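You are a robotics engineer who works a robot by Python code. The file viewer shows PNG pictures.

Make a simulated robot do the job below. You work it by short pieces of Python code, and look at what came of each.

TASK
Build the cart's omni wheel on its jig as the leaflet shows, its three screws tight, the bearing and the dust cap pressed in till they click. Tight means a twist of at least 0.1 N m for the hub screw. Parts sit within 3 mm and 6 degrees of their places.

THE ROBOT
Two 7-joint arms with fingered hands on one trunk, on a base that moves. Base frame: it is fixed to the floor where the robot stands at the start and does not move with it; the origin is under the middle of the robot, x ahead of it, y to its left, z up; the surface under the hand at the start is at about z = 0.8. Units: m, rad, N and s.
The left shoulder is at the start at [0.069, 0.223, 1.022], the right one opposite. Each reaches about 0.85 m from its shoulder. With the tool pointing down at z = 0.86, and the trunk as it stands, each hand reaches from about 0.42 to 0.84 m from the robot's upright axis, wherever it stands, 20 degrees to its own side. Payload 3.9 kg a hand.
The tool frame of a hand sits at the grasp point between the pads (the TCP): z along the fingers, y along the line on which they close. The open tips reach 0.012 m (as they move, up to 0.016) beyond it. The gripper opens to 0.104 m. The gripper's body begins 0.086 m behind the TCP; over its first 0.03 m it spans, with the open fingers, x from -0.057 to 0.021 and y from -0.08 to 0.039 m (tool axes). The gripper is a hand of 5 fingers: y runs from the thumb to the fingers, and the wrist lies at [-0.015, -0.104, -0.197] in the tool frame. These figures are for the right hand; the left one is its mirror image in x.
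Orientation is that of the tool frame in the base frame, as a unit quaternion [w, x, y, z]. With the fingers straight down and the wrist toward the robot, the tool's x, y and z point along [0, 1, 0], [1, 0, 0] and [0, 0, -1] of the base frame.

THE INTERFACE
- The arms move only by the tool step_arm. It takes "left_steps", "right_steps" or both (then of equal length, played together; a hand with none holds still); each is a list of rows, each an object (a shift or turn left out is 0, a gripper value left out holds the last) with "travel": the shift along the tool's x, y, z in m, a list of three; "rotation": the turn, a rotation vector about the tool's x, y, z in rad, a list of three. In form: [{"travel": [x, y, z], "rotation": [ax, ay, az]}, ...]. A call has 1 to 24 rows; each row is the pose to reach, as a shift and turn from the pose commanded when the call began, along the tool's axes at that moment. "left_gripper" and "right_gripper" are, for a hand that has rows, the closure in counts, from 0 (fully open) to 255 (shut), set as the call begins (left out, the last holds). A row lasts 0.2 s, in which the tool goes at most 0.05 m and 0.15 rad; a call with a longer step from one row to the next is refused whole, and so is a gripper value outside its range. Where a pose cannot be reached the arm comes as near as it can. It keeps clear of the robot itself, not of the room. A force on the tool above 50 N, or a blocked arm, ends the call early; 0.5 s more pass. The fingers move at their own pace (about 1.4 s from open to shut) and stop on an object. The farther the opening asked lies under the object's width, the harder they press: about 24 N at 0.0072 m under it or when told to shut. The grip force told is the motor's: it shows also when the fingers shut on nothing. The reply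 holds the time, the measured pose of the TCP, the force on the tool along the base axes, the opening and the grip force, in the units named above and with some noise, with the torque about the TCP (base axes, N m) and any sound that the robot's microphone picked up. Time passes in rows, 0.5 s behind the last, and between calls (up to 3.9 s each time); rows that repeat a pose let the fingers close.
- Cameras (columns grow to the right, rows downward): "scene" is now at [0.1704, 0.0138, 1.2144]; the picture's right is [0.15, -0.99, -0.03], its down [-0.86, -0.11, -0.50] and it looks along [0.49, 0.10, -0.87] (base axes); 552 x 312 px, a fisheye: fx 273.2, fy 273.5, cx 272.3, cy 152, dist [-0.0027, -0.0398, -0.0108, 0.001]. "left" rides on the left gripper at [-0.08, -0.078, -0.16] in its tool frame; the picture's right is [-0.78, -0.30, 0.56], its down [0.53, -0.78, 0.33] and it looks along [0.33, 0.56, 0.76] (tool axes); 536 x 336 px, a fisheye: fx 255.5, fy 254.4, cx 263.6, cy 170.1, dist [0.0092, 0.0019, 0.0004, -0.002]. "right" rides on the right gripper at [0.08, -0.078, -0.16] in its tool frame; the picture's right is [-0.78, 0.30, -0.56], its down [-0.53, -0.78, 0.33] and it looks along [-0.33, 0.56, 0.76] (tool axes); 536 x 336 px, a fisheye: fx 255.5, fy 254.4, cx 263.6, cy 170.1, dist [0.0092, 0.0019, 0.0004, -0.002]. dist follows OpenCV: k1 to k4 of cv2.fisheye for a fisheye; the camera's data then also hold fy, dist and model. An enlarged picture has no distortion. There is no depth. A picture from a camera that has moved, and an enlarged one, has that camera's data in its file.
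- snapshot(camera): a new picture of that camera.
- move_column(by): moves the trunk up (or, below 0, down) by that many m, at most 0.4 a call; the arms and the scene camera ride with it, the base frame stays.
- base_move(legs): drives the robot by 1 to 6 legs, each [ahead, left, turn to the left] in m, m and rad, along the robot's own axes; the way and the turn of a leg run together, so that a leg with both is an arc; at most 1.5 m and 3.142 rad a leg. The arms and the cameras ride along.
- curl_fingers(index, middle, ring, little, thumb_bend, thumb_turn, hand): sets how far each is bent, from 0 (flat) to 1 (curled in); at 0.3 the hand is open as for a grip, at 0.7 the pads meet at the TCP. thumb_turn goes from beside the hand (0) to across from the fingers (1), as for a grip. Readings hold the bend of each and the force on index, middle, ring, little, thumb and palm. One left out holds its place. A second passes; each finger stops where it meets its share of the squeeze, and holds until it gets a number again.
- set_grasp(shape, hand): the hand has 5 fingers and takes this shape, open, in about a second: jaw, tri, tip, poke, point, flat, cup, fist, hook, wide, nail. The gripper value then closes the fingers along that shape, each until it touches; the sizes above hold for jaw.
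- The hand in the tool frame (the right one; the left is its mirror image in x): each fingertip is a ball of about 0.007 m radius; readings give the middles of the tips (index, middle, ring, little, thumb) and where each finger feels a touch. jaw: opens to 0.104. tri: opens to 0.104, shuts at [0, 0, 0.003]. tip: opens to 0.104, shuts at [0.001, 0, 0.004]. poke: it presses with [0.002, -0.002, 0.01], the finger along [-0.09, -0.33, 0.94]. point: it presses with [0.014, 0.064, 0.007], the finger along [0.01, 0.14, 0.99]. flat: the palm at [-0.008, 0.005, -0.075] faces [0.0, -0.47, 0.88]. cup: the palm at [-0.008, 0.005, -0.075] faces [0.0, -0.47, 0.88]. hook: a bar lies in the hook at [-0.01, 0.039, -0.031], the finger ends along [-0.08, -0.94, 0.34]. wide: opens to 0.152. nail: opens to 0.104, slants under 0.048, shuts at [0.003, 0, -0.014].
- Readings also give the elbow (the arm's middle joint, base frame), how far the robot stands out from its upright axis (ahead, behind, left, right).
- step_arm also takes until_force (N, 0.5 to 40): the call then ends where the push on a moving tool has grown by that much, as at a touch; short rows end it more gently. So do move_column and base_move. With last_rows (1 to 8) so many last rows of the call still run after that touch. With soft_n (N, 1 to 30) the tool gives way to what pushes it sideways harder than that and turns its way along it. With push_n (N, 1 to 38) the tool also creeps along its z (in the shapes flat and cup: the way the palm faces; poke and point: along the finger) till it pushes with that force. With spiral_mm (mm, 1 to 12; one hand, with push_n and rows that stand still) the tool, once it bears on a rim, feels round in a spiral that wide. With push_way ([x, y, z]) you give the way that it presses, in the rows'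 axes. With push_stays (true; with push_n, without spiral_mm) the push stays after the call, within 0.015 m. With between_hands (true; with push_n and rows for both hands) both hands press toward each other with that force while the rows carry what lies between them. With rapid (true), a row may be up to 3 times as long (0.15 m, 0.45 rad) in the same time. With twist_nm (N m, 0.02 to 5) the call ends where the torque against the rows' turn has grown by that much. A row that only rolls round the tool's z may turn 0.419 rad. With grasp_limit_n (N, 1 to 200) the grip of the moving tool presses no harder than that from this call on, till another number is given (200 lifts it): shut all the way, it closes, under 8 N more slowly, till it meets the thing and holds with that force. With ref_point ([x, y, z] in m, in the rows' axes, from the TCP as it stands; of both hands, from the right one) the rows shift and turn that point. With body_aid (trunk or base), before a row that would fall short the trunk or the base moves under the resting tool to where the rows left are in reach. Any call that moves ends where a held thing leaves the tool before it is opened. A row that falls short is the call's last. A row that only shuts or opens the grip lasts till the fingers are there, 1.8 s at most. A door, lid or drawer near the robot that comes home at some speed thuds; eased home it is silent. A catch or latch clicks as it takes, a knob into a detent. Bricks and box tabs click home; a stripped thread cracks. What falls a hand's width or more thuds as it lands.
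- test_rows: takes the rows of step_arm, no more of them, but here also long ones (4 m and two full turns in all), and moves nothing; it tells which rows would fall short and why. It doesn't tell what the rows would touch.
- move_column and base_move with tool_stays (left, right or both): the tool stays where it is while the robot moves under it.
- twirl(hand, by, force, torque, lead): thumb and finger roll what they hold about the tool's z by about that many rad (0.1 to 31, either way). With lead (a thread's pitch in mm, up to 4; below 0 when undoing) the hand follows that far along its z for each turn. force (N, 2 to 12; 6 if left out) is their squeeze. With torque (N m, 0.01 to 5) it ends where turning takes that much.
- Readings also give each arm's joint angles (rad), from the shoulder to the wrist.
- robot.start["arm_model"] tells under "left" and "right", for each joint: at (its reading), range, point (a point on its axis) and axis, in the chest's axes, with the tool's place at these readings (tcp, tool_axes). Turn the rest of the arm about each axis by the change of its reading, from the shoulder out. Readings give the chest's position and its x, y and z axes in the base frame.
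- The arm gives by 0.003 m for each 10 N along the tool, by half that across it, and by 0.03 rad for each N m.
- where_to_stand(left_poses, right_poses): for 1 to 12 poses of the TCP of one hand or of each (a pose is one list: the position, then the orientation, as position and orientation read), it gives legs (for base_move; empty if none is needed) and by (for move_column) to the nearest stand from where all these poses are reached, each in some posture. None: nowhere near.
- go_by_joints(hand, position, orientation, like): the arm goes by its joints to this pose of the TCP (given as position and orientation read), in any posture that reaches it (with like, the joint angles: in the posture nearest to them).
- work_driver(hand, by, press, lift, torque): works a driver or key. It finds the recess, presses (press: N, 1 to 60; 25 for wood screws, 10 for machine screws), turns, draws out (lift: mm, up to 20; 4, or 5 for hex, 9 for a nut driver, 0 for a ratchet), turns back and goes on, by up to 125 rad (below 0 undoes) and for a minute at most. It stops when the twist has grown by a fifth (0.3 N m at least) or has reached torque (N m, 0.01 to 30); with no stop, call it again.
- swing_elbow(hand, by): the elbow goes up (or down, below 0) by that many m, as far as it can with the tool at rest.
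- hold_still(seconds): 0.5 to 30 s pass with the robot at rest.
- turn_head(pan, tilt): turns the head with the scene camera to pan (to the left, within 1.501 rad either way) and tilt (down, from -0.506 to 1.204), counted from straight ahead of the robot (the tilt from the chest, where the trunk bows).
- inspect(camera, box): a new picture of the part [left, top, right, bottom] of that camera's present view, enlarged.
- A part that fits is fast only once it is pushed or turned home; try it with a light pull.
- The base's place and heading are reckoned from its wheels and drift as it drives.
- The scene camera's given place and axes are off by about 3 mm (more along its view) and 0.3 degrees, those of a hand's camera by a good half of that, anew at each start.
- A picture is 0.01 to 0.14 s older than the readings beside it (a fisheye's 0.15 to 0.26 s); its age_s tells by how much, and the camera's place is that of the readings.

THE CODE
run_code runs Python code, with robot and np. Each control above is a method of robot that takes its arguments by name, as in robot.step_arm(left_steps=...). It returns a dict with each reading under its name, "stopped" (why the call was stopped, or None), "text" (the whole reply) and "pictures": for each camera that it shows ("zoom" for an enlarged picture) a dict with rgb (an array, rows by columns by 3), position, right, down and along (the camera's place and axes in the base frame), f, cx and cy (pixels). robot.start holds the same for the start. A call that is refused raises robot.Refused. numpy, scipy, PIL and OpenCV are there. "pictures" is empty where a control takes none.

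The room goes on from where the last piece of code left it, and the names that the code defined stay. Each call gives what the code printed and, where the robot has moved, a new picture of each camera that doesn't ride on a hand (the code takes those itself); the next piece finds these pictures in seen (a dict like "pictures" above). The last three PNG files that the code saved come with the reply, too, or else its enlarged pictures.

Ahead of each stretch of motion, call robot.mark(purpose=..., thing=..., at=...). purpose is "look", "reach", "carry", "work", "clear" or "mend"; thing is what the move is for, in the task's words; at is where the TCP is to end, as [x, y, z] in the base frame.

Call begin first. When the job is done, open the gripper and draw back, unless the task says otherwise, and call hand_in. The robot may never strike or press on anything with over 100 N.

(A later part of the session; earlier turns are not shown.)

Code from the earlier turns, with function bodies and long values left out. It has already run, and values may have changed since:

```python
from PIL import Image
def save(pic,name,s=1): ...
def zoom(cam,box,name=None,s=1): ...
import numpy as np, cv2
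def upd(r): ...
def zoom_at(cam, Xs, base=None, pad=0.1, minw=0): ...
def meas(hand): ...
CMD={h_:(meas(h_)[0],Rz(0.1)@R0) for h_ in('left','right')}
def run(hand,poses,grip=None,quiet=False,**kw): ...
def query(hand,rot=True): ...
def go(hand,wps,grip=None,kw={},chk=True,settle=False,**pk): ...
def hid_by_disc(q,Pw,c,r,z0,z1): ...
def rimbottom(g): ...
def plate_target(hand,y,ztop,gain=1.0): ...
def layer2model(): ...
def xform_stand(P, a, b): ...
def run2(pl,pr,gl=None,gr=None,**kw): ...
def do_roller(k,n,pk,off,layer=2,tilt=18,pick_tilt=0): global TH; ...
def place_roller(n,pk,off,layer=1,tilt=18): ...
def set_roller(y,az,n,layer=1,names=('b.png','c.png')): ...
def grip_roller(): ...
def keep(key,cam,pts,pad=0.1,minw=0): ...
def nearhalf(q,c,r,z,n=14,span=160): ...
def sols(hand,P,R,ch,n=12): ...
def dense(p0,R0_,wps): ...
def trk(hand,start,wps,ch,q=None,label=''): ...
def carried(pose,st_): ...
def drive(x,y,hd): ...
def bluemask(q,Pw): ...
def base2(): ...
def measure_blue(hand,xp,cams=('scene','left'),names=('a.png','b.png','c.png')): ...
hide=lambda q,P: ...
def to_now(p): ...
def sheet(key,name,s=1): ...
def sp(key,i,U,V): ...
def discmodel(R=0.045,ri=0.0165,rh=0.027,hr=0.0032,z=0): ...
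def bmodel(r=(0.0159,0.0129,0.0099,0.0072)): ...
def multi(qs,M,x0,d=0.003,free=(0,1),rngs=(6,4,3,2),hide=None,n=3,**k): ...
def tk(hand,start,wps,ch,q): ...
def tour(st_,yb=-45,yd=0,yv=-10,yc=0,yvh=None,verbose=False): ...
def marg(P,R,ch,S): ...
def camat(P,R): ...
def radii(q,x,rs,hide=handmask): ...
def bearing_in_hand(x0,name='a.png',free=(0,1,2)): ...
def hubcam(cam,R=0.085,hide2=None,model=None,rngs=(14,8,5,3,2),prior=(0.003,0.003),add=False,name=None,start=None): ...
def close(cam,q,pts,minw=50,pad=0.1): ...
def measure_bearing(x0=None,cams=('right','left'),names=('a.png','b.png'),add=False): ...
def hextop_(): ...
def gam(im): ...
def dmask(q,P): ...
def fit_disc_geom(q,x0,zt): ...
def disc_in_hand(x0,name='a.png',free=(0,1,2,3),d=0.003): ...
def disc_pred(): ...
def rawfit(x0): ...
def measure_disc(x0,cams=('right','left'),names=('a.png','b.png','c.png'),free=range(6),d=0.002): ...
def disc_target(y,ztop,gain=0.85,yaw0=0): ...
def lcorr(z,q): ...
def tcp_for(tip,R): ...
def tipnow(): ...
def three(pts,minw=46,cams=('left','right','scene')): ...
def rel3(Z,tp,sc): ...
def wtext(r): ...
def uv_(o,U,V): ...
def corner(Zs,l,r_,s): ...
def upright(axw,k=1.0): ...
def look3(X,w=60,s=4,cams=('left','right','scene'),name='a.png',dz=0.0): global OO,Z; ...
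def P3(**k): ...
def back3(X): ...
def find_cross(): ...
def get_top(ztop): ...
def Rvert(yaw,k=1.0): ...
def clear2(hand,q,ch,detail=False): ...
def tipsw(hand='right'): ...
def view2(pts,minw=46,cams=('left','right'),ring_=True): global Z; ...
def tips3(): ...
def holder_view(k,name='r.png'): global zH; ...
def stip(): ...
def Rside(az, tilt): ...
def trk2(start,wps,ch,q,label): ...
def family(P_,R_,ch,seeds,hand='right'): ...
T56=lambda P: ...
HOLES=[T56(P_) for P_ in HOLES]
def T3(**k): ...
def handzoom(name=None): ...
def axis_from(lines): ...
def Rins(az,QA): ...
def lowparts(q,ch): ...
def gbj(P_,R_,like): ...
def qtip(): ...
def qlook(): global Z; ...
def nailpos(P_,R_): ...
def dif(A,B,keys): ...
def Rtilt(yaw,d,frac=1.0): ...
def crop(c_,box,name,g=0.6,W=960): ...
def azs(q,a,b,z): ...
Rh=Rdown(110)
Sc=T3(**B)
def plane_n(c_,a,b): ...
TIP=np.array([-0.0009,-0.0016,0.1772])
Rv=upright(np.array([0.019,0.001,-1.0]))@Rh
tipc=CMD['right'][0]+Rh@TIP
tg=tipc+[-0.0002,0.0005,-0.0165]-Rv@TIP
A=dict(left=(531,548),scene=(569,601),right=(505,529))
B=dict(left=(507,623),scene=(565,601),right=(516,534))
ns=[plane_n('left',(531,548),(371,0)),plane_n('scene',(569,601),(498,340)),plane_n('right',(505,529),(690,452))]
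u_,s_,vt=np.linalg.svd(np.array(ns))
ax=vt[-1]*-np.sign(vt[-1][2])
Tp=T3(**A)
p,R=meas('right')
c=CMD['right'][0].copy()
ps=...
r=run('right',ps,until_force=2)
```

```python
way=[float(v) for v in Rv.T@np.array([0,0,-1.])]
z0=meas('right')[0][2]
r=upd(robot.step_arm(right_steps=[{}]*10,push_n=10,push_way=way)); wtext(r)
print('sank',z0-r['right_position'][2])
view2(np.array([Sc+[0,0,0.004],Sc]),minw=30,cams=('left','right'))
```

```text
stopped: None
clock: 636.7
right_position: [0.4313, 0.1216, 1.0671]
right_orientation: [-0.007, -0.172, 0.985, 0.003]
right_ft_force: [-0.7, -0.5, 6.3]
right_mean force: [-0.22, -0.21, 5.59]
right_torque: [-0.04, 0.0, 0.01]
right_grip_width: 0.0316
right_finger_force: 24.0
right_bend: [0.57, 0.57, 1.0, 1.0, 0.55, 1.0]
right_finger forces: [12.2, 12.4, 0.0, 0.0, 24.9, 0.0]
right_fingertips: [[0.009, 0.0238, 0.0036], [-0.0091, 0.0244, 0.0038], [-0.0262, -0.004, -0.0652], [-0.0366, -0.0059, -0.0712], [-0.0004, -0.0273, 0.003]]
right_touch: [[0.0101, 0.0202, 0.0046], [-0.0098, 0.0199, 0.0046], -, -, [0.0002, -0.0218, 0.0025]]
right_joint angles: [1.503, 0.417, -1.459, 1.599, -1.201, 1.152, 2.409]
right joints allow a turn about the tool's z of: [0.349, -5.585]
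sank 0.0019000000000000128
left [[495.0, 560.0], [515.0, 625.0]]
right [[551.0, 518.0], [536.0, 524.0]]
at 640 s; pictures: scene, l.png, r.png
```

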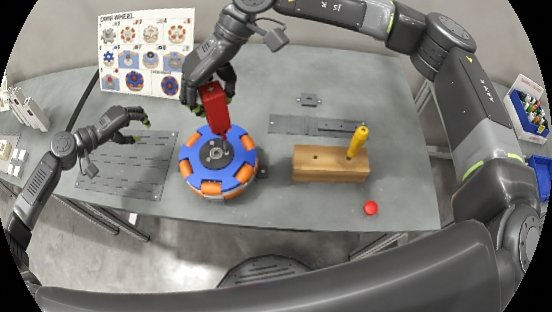

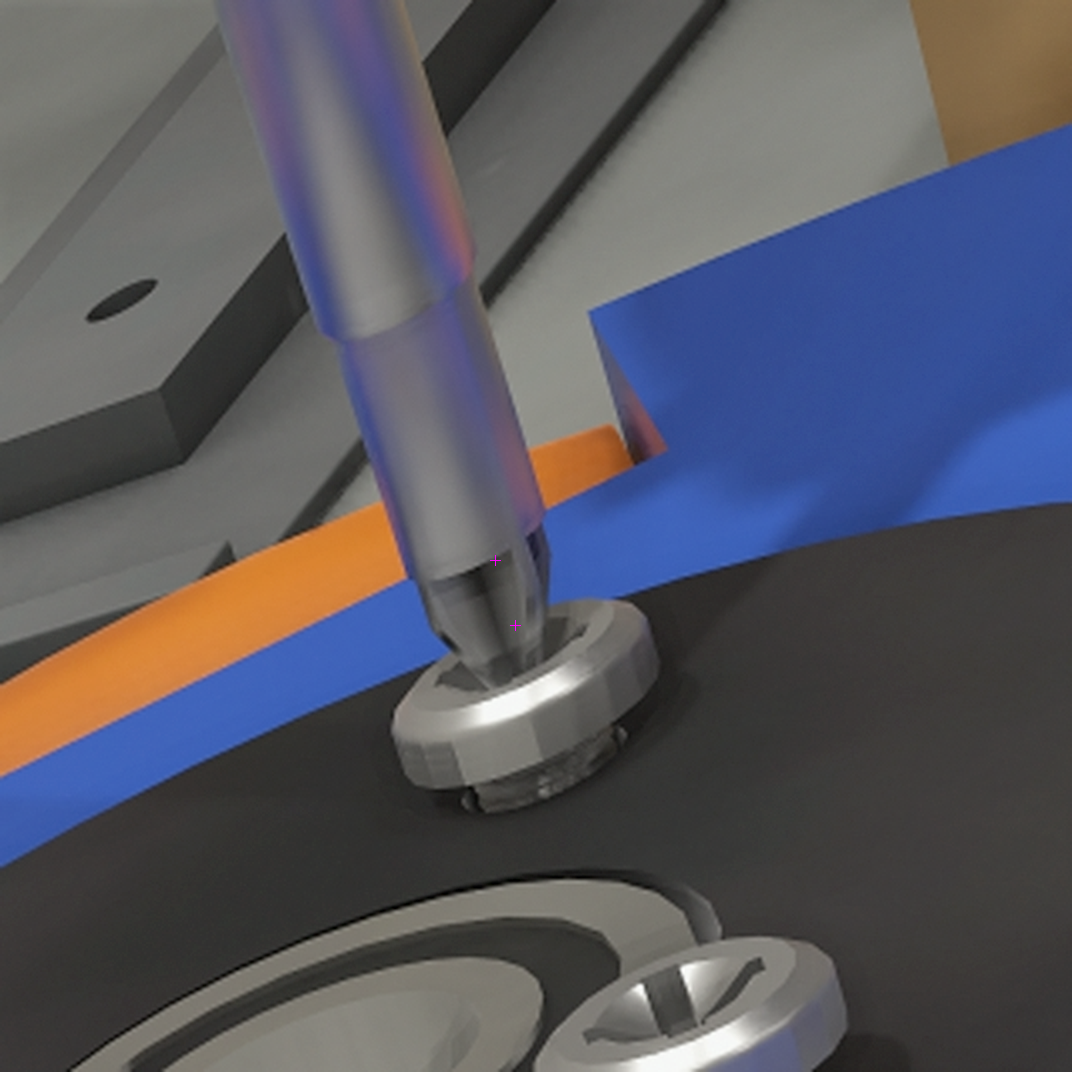

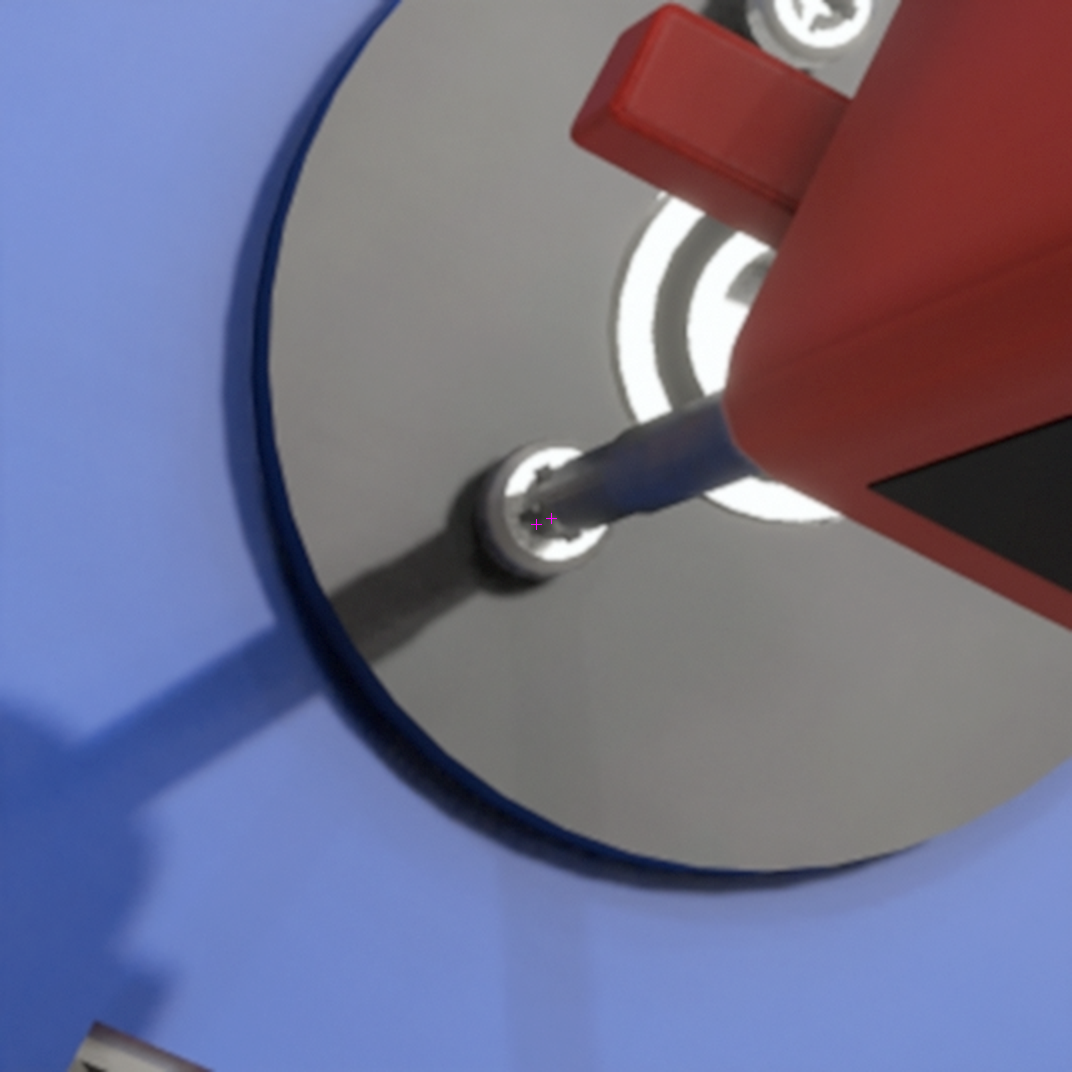

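```python
r=upd(robot.step_arm(right_steps=[{}]*20,push_n=11,push_way=way)); wtext(r)
print('sank',z0-r['right_position'][2])
view2(np.array([Sc+[0,0,0.004],Sc]),minw=30,cams=('left','right'))
```

```text
stopped: None
clock: 648.7
right_position: [0.4297, 0.121, 1.0616]
right_orientation: [-0.009, -0.175, 0.984, -0.001]
right_ft_force: [0.5, -2.1, 7.6]
right_mean force: [0.02, -0.1, 7.32]
right_torque: [-0.01, 0.0, 0.08]
right_grip_width: 0.0326
right_finger_force: 23.5
right_bend: [0.57, 0.57, 1.0, 1.0, 0.55, 1.0]
right_finger forces: [12.7, 11.0, 0.1, 0.1, 24.5, 0.0]
right_fingertips: [[0.0078, 0.024, 0.0045], [-0.0091, 0.0244, 0.0038], [-0.0246, -0.0043, -0.0645], [-0.0366, -0.0059, -0.0712], [0.0024, -0.0271, 0.0031]]
right_touch: [[0.0078, 0.0208, 0.0043], [-0.0085, 0.0189, 0.0045], -, -, [0.0019, -0.0216, 0.0027]]
right_joint angles: [1.497, 0.412, -1.466, 1.59, -1.204, 1.155, 2.4]
right joints allow a turn about the tool's z of: [0.349, -5.585]
sank 0.007399999999999851
left [[499.0, 535.0], [520.0, 601.0]]
right [[556.0, 523.0], [540.0, 529.0]]
at 652 s; pictures: scene, l.png, r.png
```

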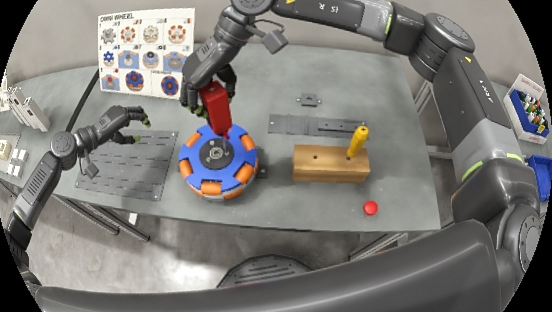

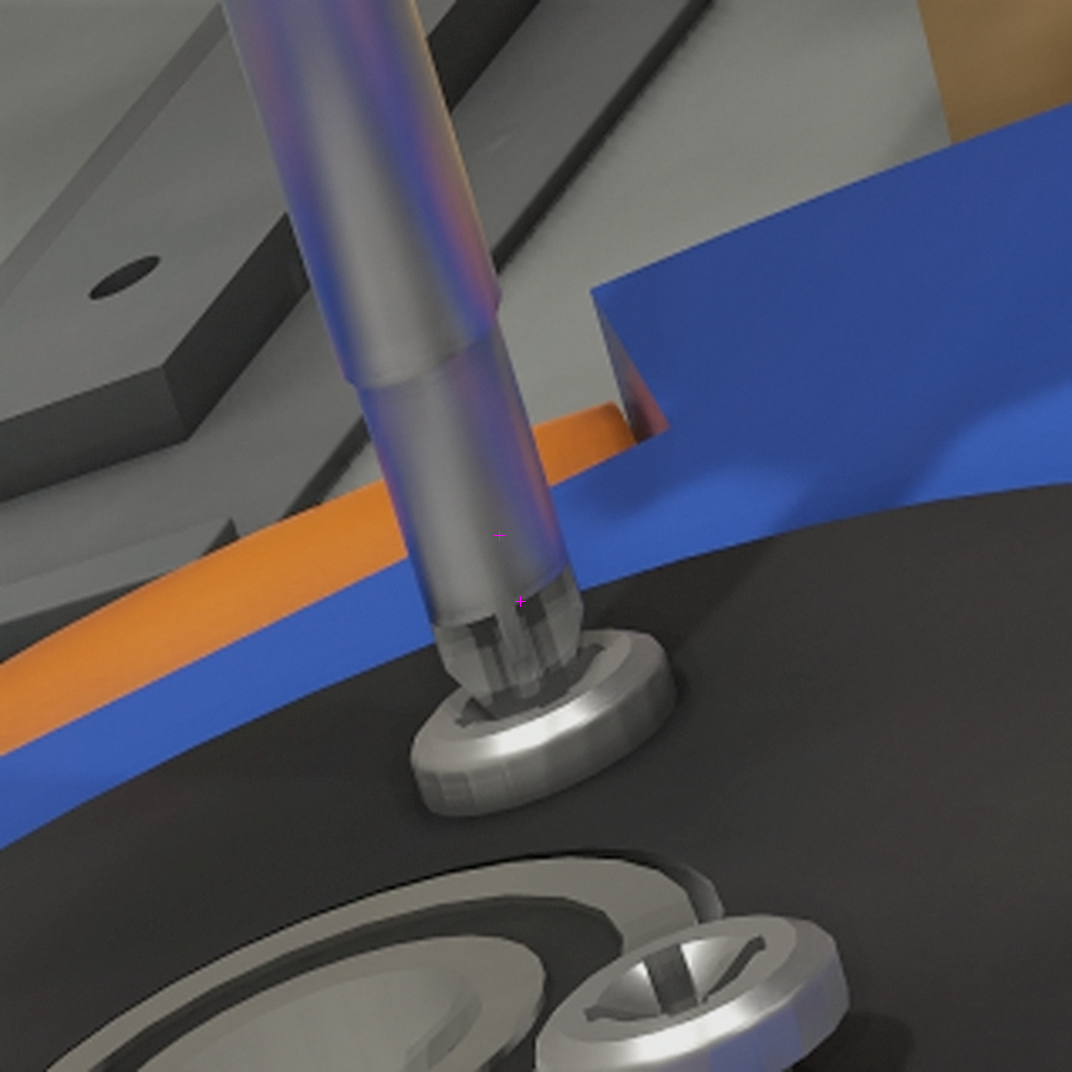

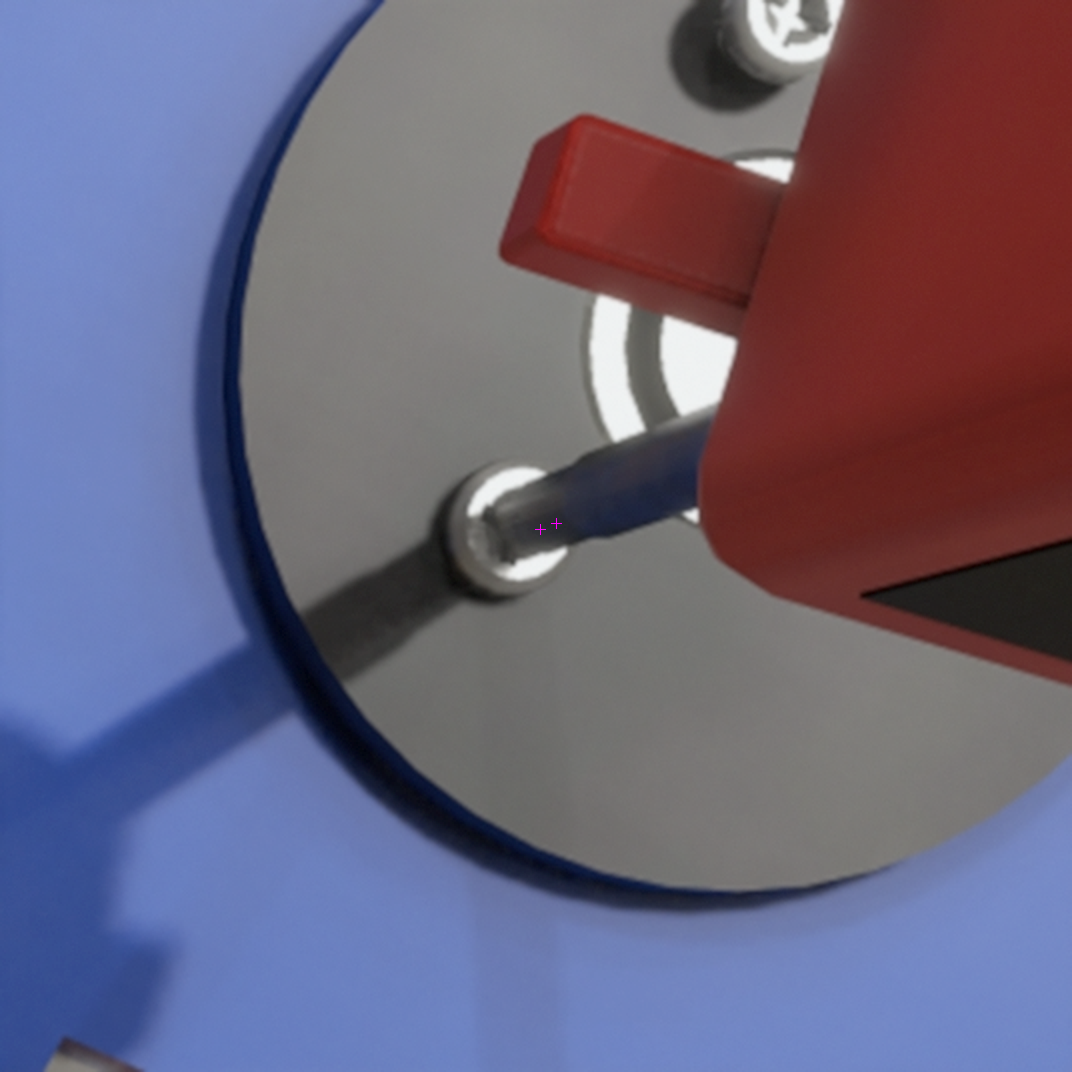

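```python
zs=[zoom_at('left',np.array([Sc-[0,0,0.003]]),minw=24)]
r=upd(robot.hold_still(seconds=0.5)); wtext(r)
zs.append(zoom_at('left',np.array([Sc-[0,0,0.003]]),minw=24))
pq,Rq=query('right'); print(pq,meas('right')[0]); CMD['right']=(pq,Rv)
robot.mark(purpose='work',thing='first screw',at=[float(v) for v in pq+[0,0,0.004]])
r=run('right',[(pq+[0,0,0.002],Rv),(pq+[0,0,0.004],Rv),(pq+[0,0,0.004],Rv)]); print(r['right_ft_force'],r['right_torque'],r.get('heard'))
zs.append(zoom_at('left',np.array([Sc-[0,0,0.003]]),minw=24))
Image.fromarray(np.hstack([z['rgb'] for z in zs])).save('a.png')
z=zoom('right',[200,130,340,270]); save(z,'b.png',2)
```

```text
stopped: None
clock: 655.4
right_position: [0.4291, 0.1194, 1.061]
right_orientation: [-0.01, -0.177, 0.984, -0.001]
right_ft_force: [-0.3, -5.0, 16.1]
right_mean force: [-0.38, -0.34, 7.27]
right_torque: [-0.3, 0.08, 0.56]
right_grip_width: 0.0311
right_finger_force: 24.1
right_bend: [0.61, 0.57, 1.0, 1.0, 0.58, 1.0]
right_finger forces: [7.3, 15.4, 16.6, 0.1, 29.9, 0.0]
right_fingertips: [[0.0082, 0.0185, 0.0044], [-0.0074, 0.0236, 0.0039], [-0.0264, -0.004, -0.0664], [-0.0366, -0.0059, -0.0712], [-0.0064, -0.0288, 0.0021]]
right_touch: [[0.0081, 0.0149, 0.004], [-0.009, 0.0199, 0.0035], [-0.0211, -0.0071, -0.0453], -, [-0.0056, -0.0246, 0.0022]]
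right_joint angles: [1.494, 0.412, -1.468, 1.59, -1.203, 1.157, 2.398]
[0.4307 0.1212 1.0574] [0.4291 0.1194 1.061 ]
right t 659.4 pos [0.431  0.1221 1.0602] err [ 0.3  0.9 -1.2] [-4.  0.  5.] F [-1.3, 0.2, -4.9] w 0.0309 ff [9.4, 12.5, 3.4, 0.0, 22.9, 0.0] 
[-1.3, 0.2, -4.9] [-0.06, 0.09, 0.1] None
at 659 s; pictures: scene, a.png, b.png
```

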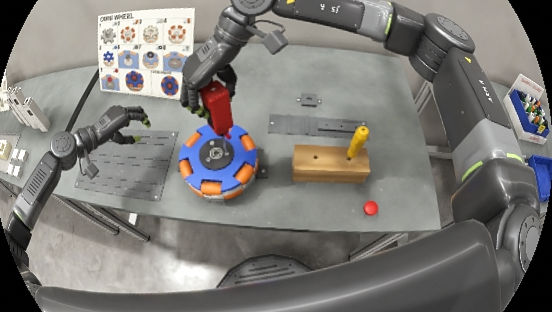

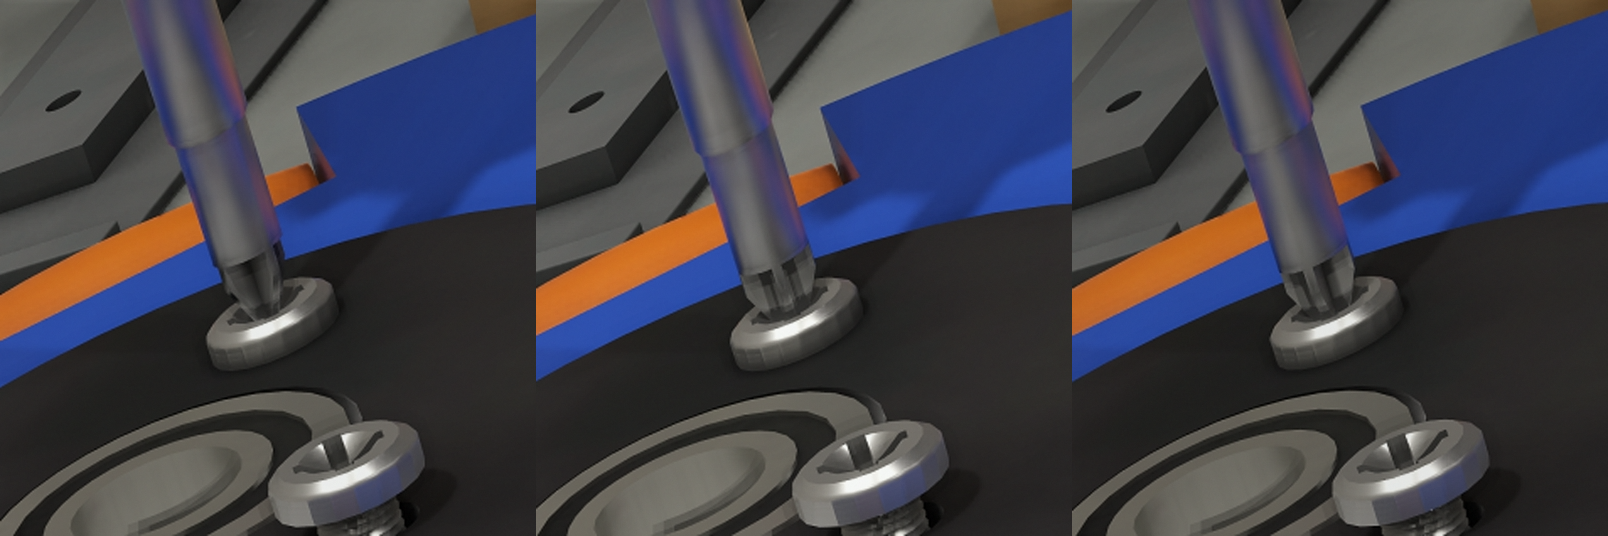

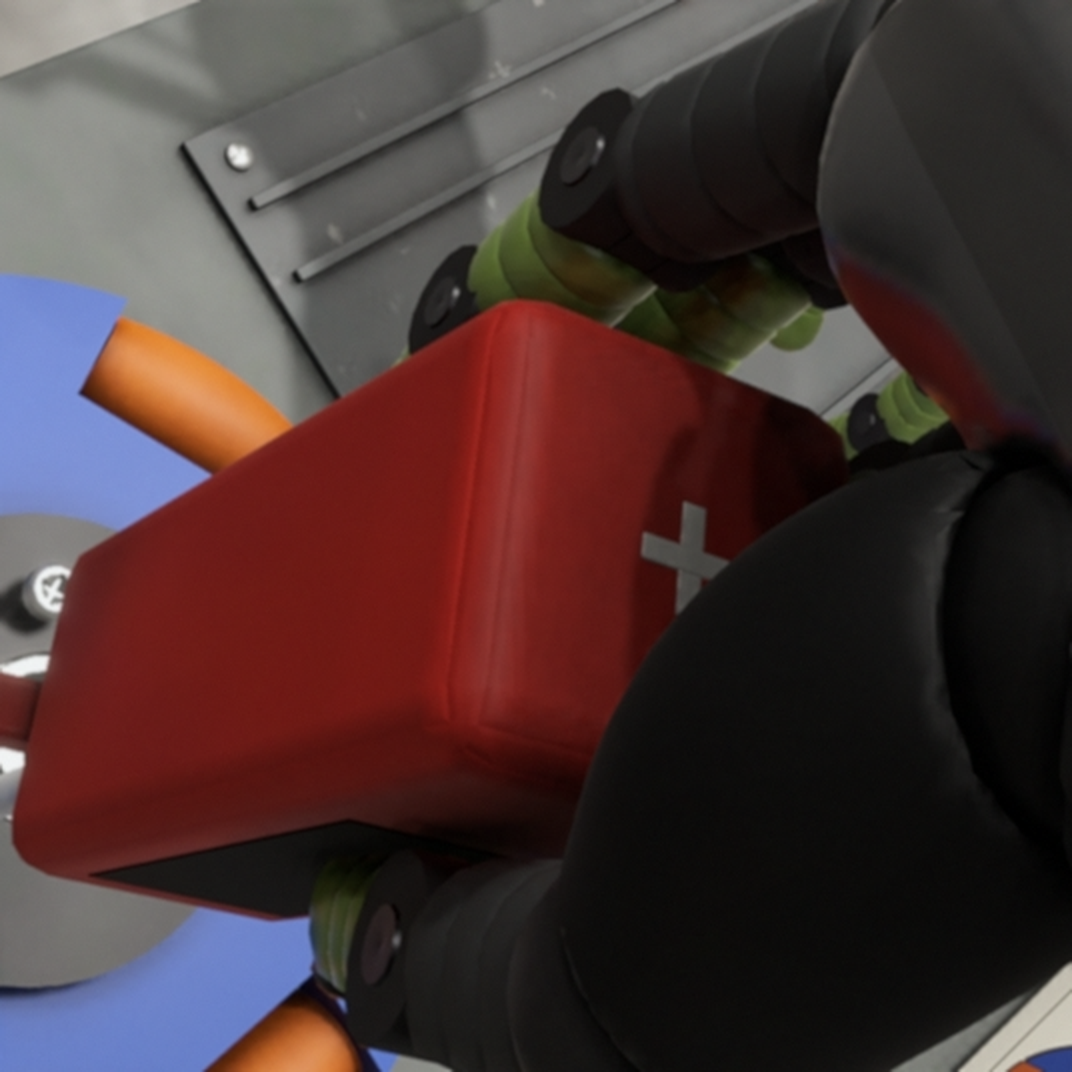

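```python
c=CMD['right'][0].copy()
S1=HOLES[1]+[-0.0015,-0.0003,0.0096]
dS=S1-Sc; dS[2]=0
tg=c+dS+[0,0,0.018]
robot.mark(purpose='carry',thing='electric driver',at=[float(v) for v in tg])
r=go('right',[(c+[0,0,0.02],Rv,0.008),(tg,Rv)],chk=False,settle=True,vmax=0.018,start_slow=0.005,end_slow=0.005,acc=0.006)
print(r['stopped'],r['right_finger forces'],r['right_touch'],r['right_ft_force'])
view2(np.array([tipnow(),S1,tipnow()+[0,0,0.02],Sc]),minw=40,cams=('left','scene','right'))
```

```text
right t 661.9 pos [0.4614 0.1576 1.0803] err [1.1 0.1 0.9] [-6. -2.  1.] F [-0.9, 0.5, -3.8] w 0.0307 ff [9.9, 12.6, 0.0, 0.0, 22.7, 0.0] 
None [9.9, 12.6, 0.0, 0.0, 22.7, 0.0] [[0.0079, 0.0157, 0.004], [-0.0092, 0.0198, 0.0038], None, None, [-0.0048, -0.0246, 0.0018]] [-0.9, 0.5, -3.8]
left [[226.0, 720.0], [280.0, 808.0], [114.0, 462.0], [969.0, 323.0]]
scene [[463.0, 533.0], [468.0, 564.0], [438.0, 463.0], [702.0, 703.0]]
right [[837.0, 484.0], [807.0, 480.0], [915.0, 453.0], [187.0, 548.0]]
at 662 s; pictures: scene, l.png, s.png, r.png
```

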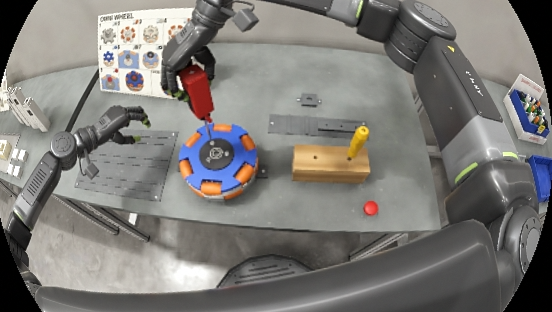

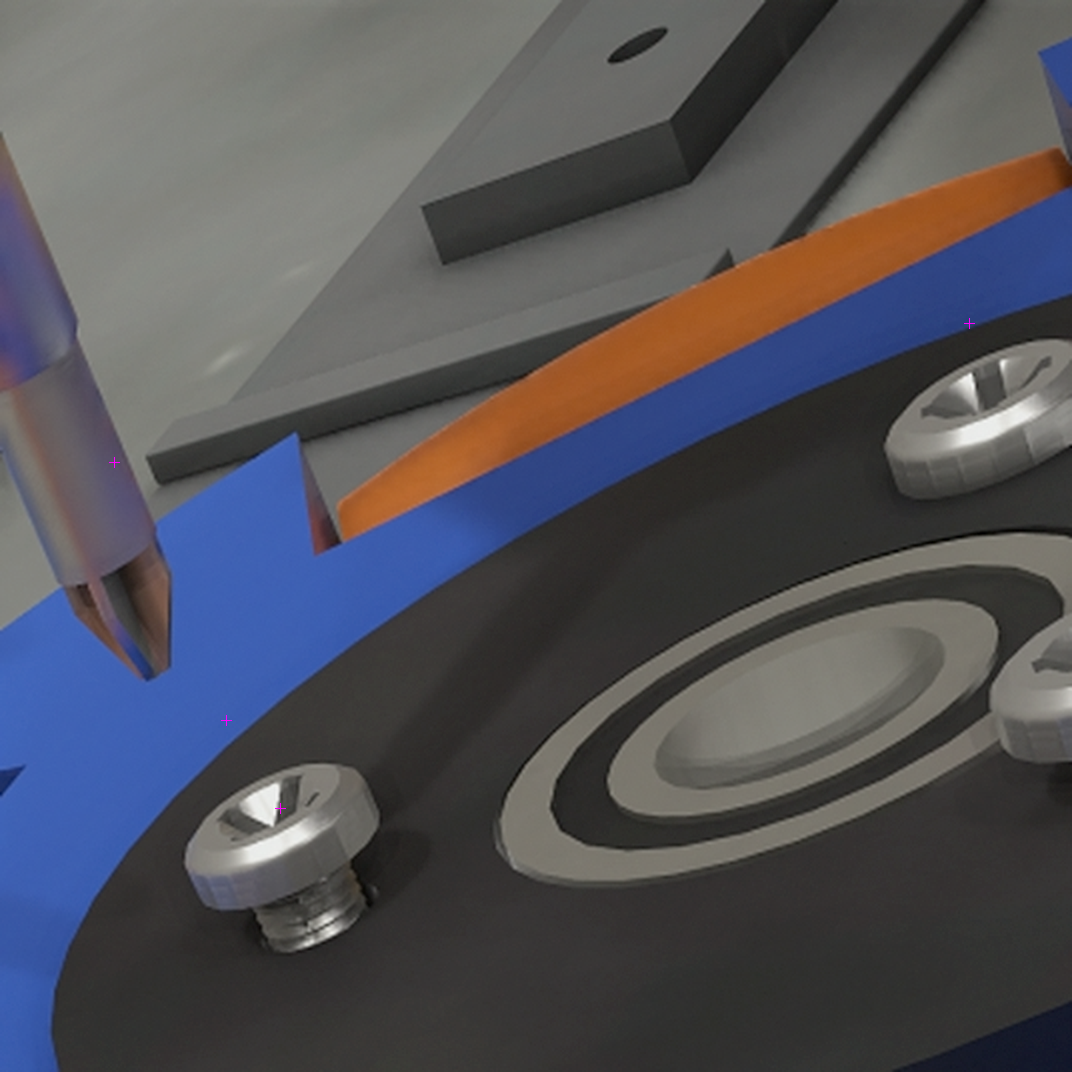

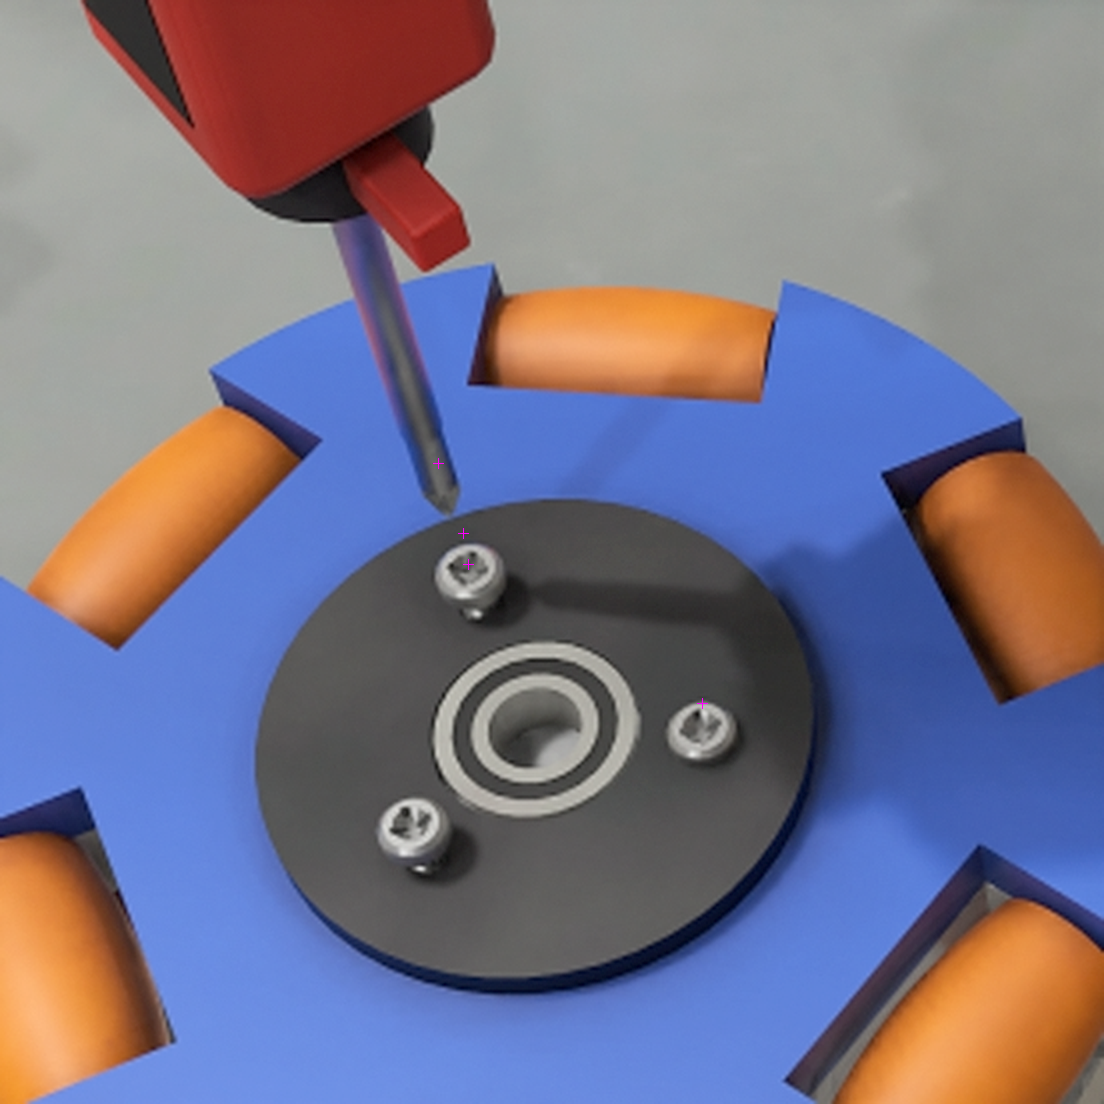

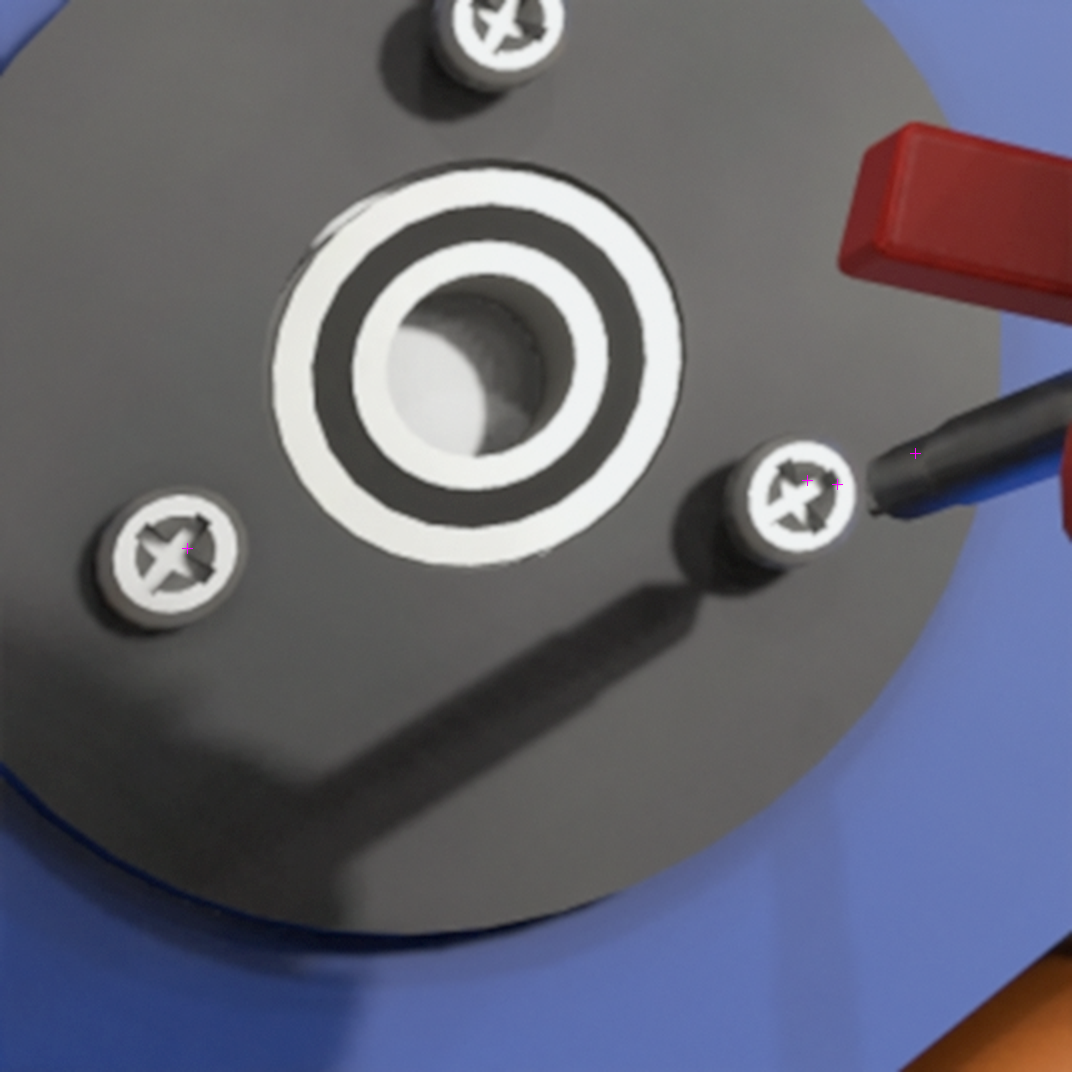

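```python
A=dict(left=(158,674),scene=(448,510),right=(876,509)); B=dict(left=(269,805),scene=(467,569),right=(802,496))
for ks in (('left','right','scene'),('left','right'),('left','scene')): print(ks,np.round(dif(A,B,ks)*1000,1))
d1=dif(A,B,('left','right','scene'))
Tp=T3(**A); Sc1=T3(**B); p,R=meas('right'); print('tip tool',np.round(R.T@(Tp-p)*1000,1))
ns=[plane_n('left',(158,674),(30,370)),plane_n('scene',(448,510),(359,222)),plane_n('right',(876,509),(1065,420))]
u_,s_,vt=np.linalg.svd(np.array(ns)); ax=vt[-1]*-np.sign(vt[-1][2]); print('axis',np.round(ax,4),np.round(s_,3),'in tool',np.round(R.T@ax,4))
tp_,b_=get_top(-0.043); print(np.round(tp_*1000,1),b_); print('axis via top',np.round(R@((R.T@(Tp-p))-tp_)/0.219,4))
Sd=T3(left=(983,385),scene=(700,725),right=(176,553)); print('driven head above disc',Sd[2]-0.8863)
```

```text
('left', 'right', 'scene') [ -3.2  -0.3 -12. ]
('left', 'right') [ -3.3  -0.  -11.9]
('left', 'scene') [ -2.9  -0.6 -12.3]
[0.4622 0.1556 0.9077] [0.46 1.25 1.06]
[0.459  0.1553 0.8956] [0.68 1.11 0.71]
tip tool [ -3.3  -2.  172.6]
axis [ 0.0183  0.018  -0.9997] [1.341 1.096 0.02 ] in tool [-0.0418  0.0115  0.9991]
[  1.3  -3.6 -43. ] (np.float64(32.26129996170484), np.float64(291.2220490845345), np.float64(290.3948188546942), np.int64(5134))
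axis via top [ 0.0004  0.007  -0.9847]
[0.4287 0.1199 0.8906] [0.61 0.9  0.49]
driven head above disc 0.004319007209333647
at 662 s; pictures: 1931_zoom.png
```

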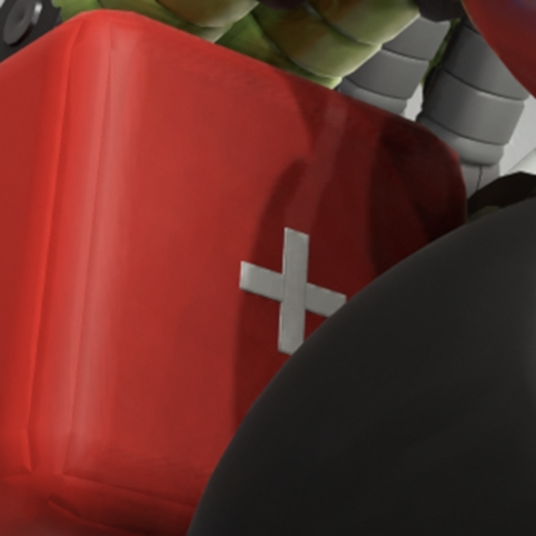

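```python
TIP=R.T@(Tp-p)
Rv2=upright(np.array([0.012,0.014,-1.0]))@Rv
tg=CMD['right'][0]+Rv@TIP+d1+[0,0,0.0025]-Rv2@TIP
robot.mark(purpose='work',thing='second screw',at=[float(v) for v in tg])
r=go('right',[(tg,Rv2)],chk=False,settle=True,vmax=0.007,start_slow=0.005,end_slow=0.003)
view2(np.array([Sc1+[0,0,0.004],Sc1]),minw=30,cams=('left','scene','right'))
```

```text
right t 663.0 pos [0.4597 0.1583 1.0693] err [ 0.5 -1.3 -0.5] [ 4. -3.  1.] F [0.3, -0.4, -4.0] w 0.0307 ff [9.9, 12.6, 0.1, 0.0, 22.9, 0.1] 
left [[500.0, 542.0], [525.0, 599.0]]
scene [[573.0, 580.0], [578.0, 594.0]]
right [[551.0, 518.0], [536.0, 524.0]]
at 663 s; pictures: scene, l.png, s.png, r.png
```

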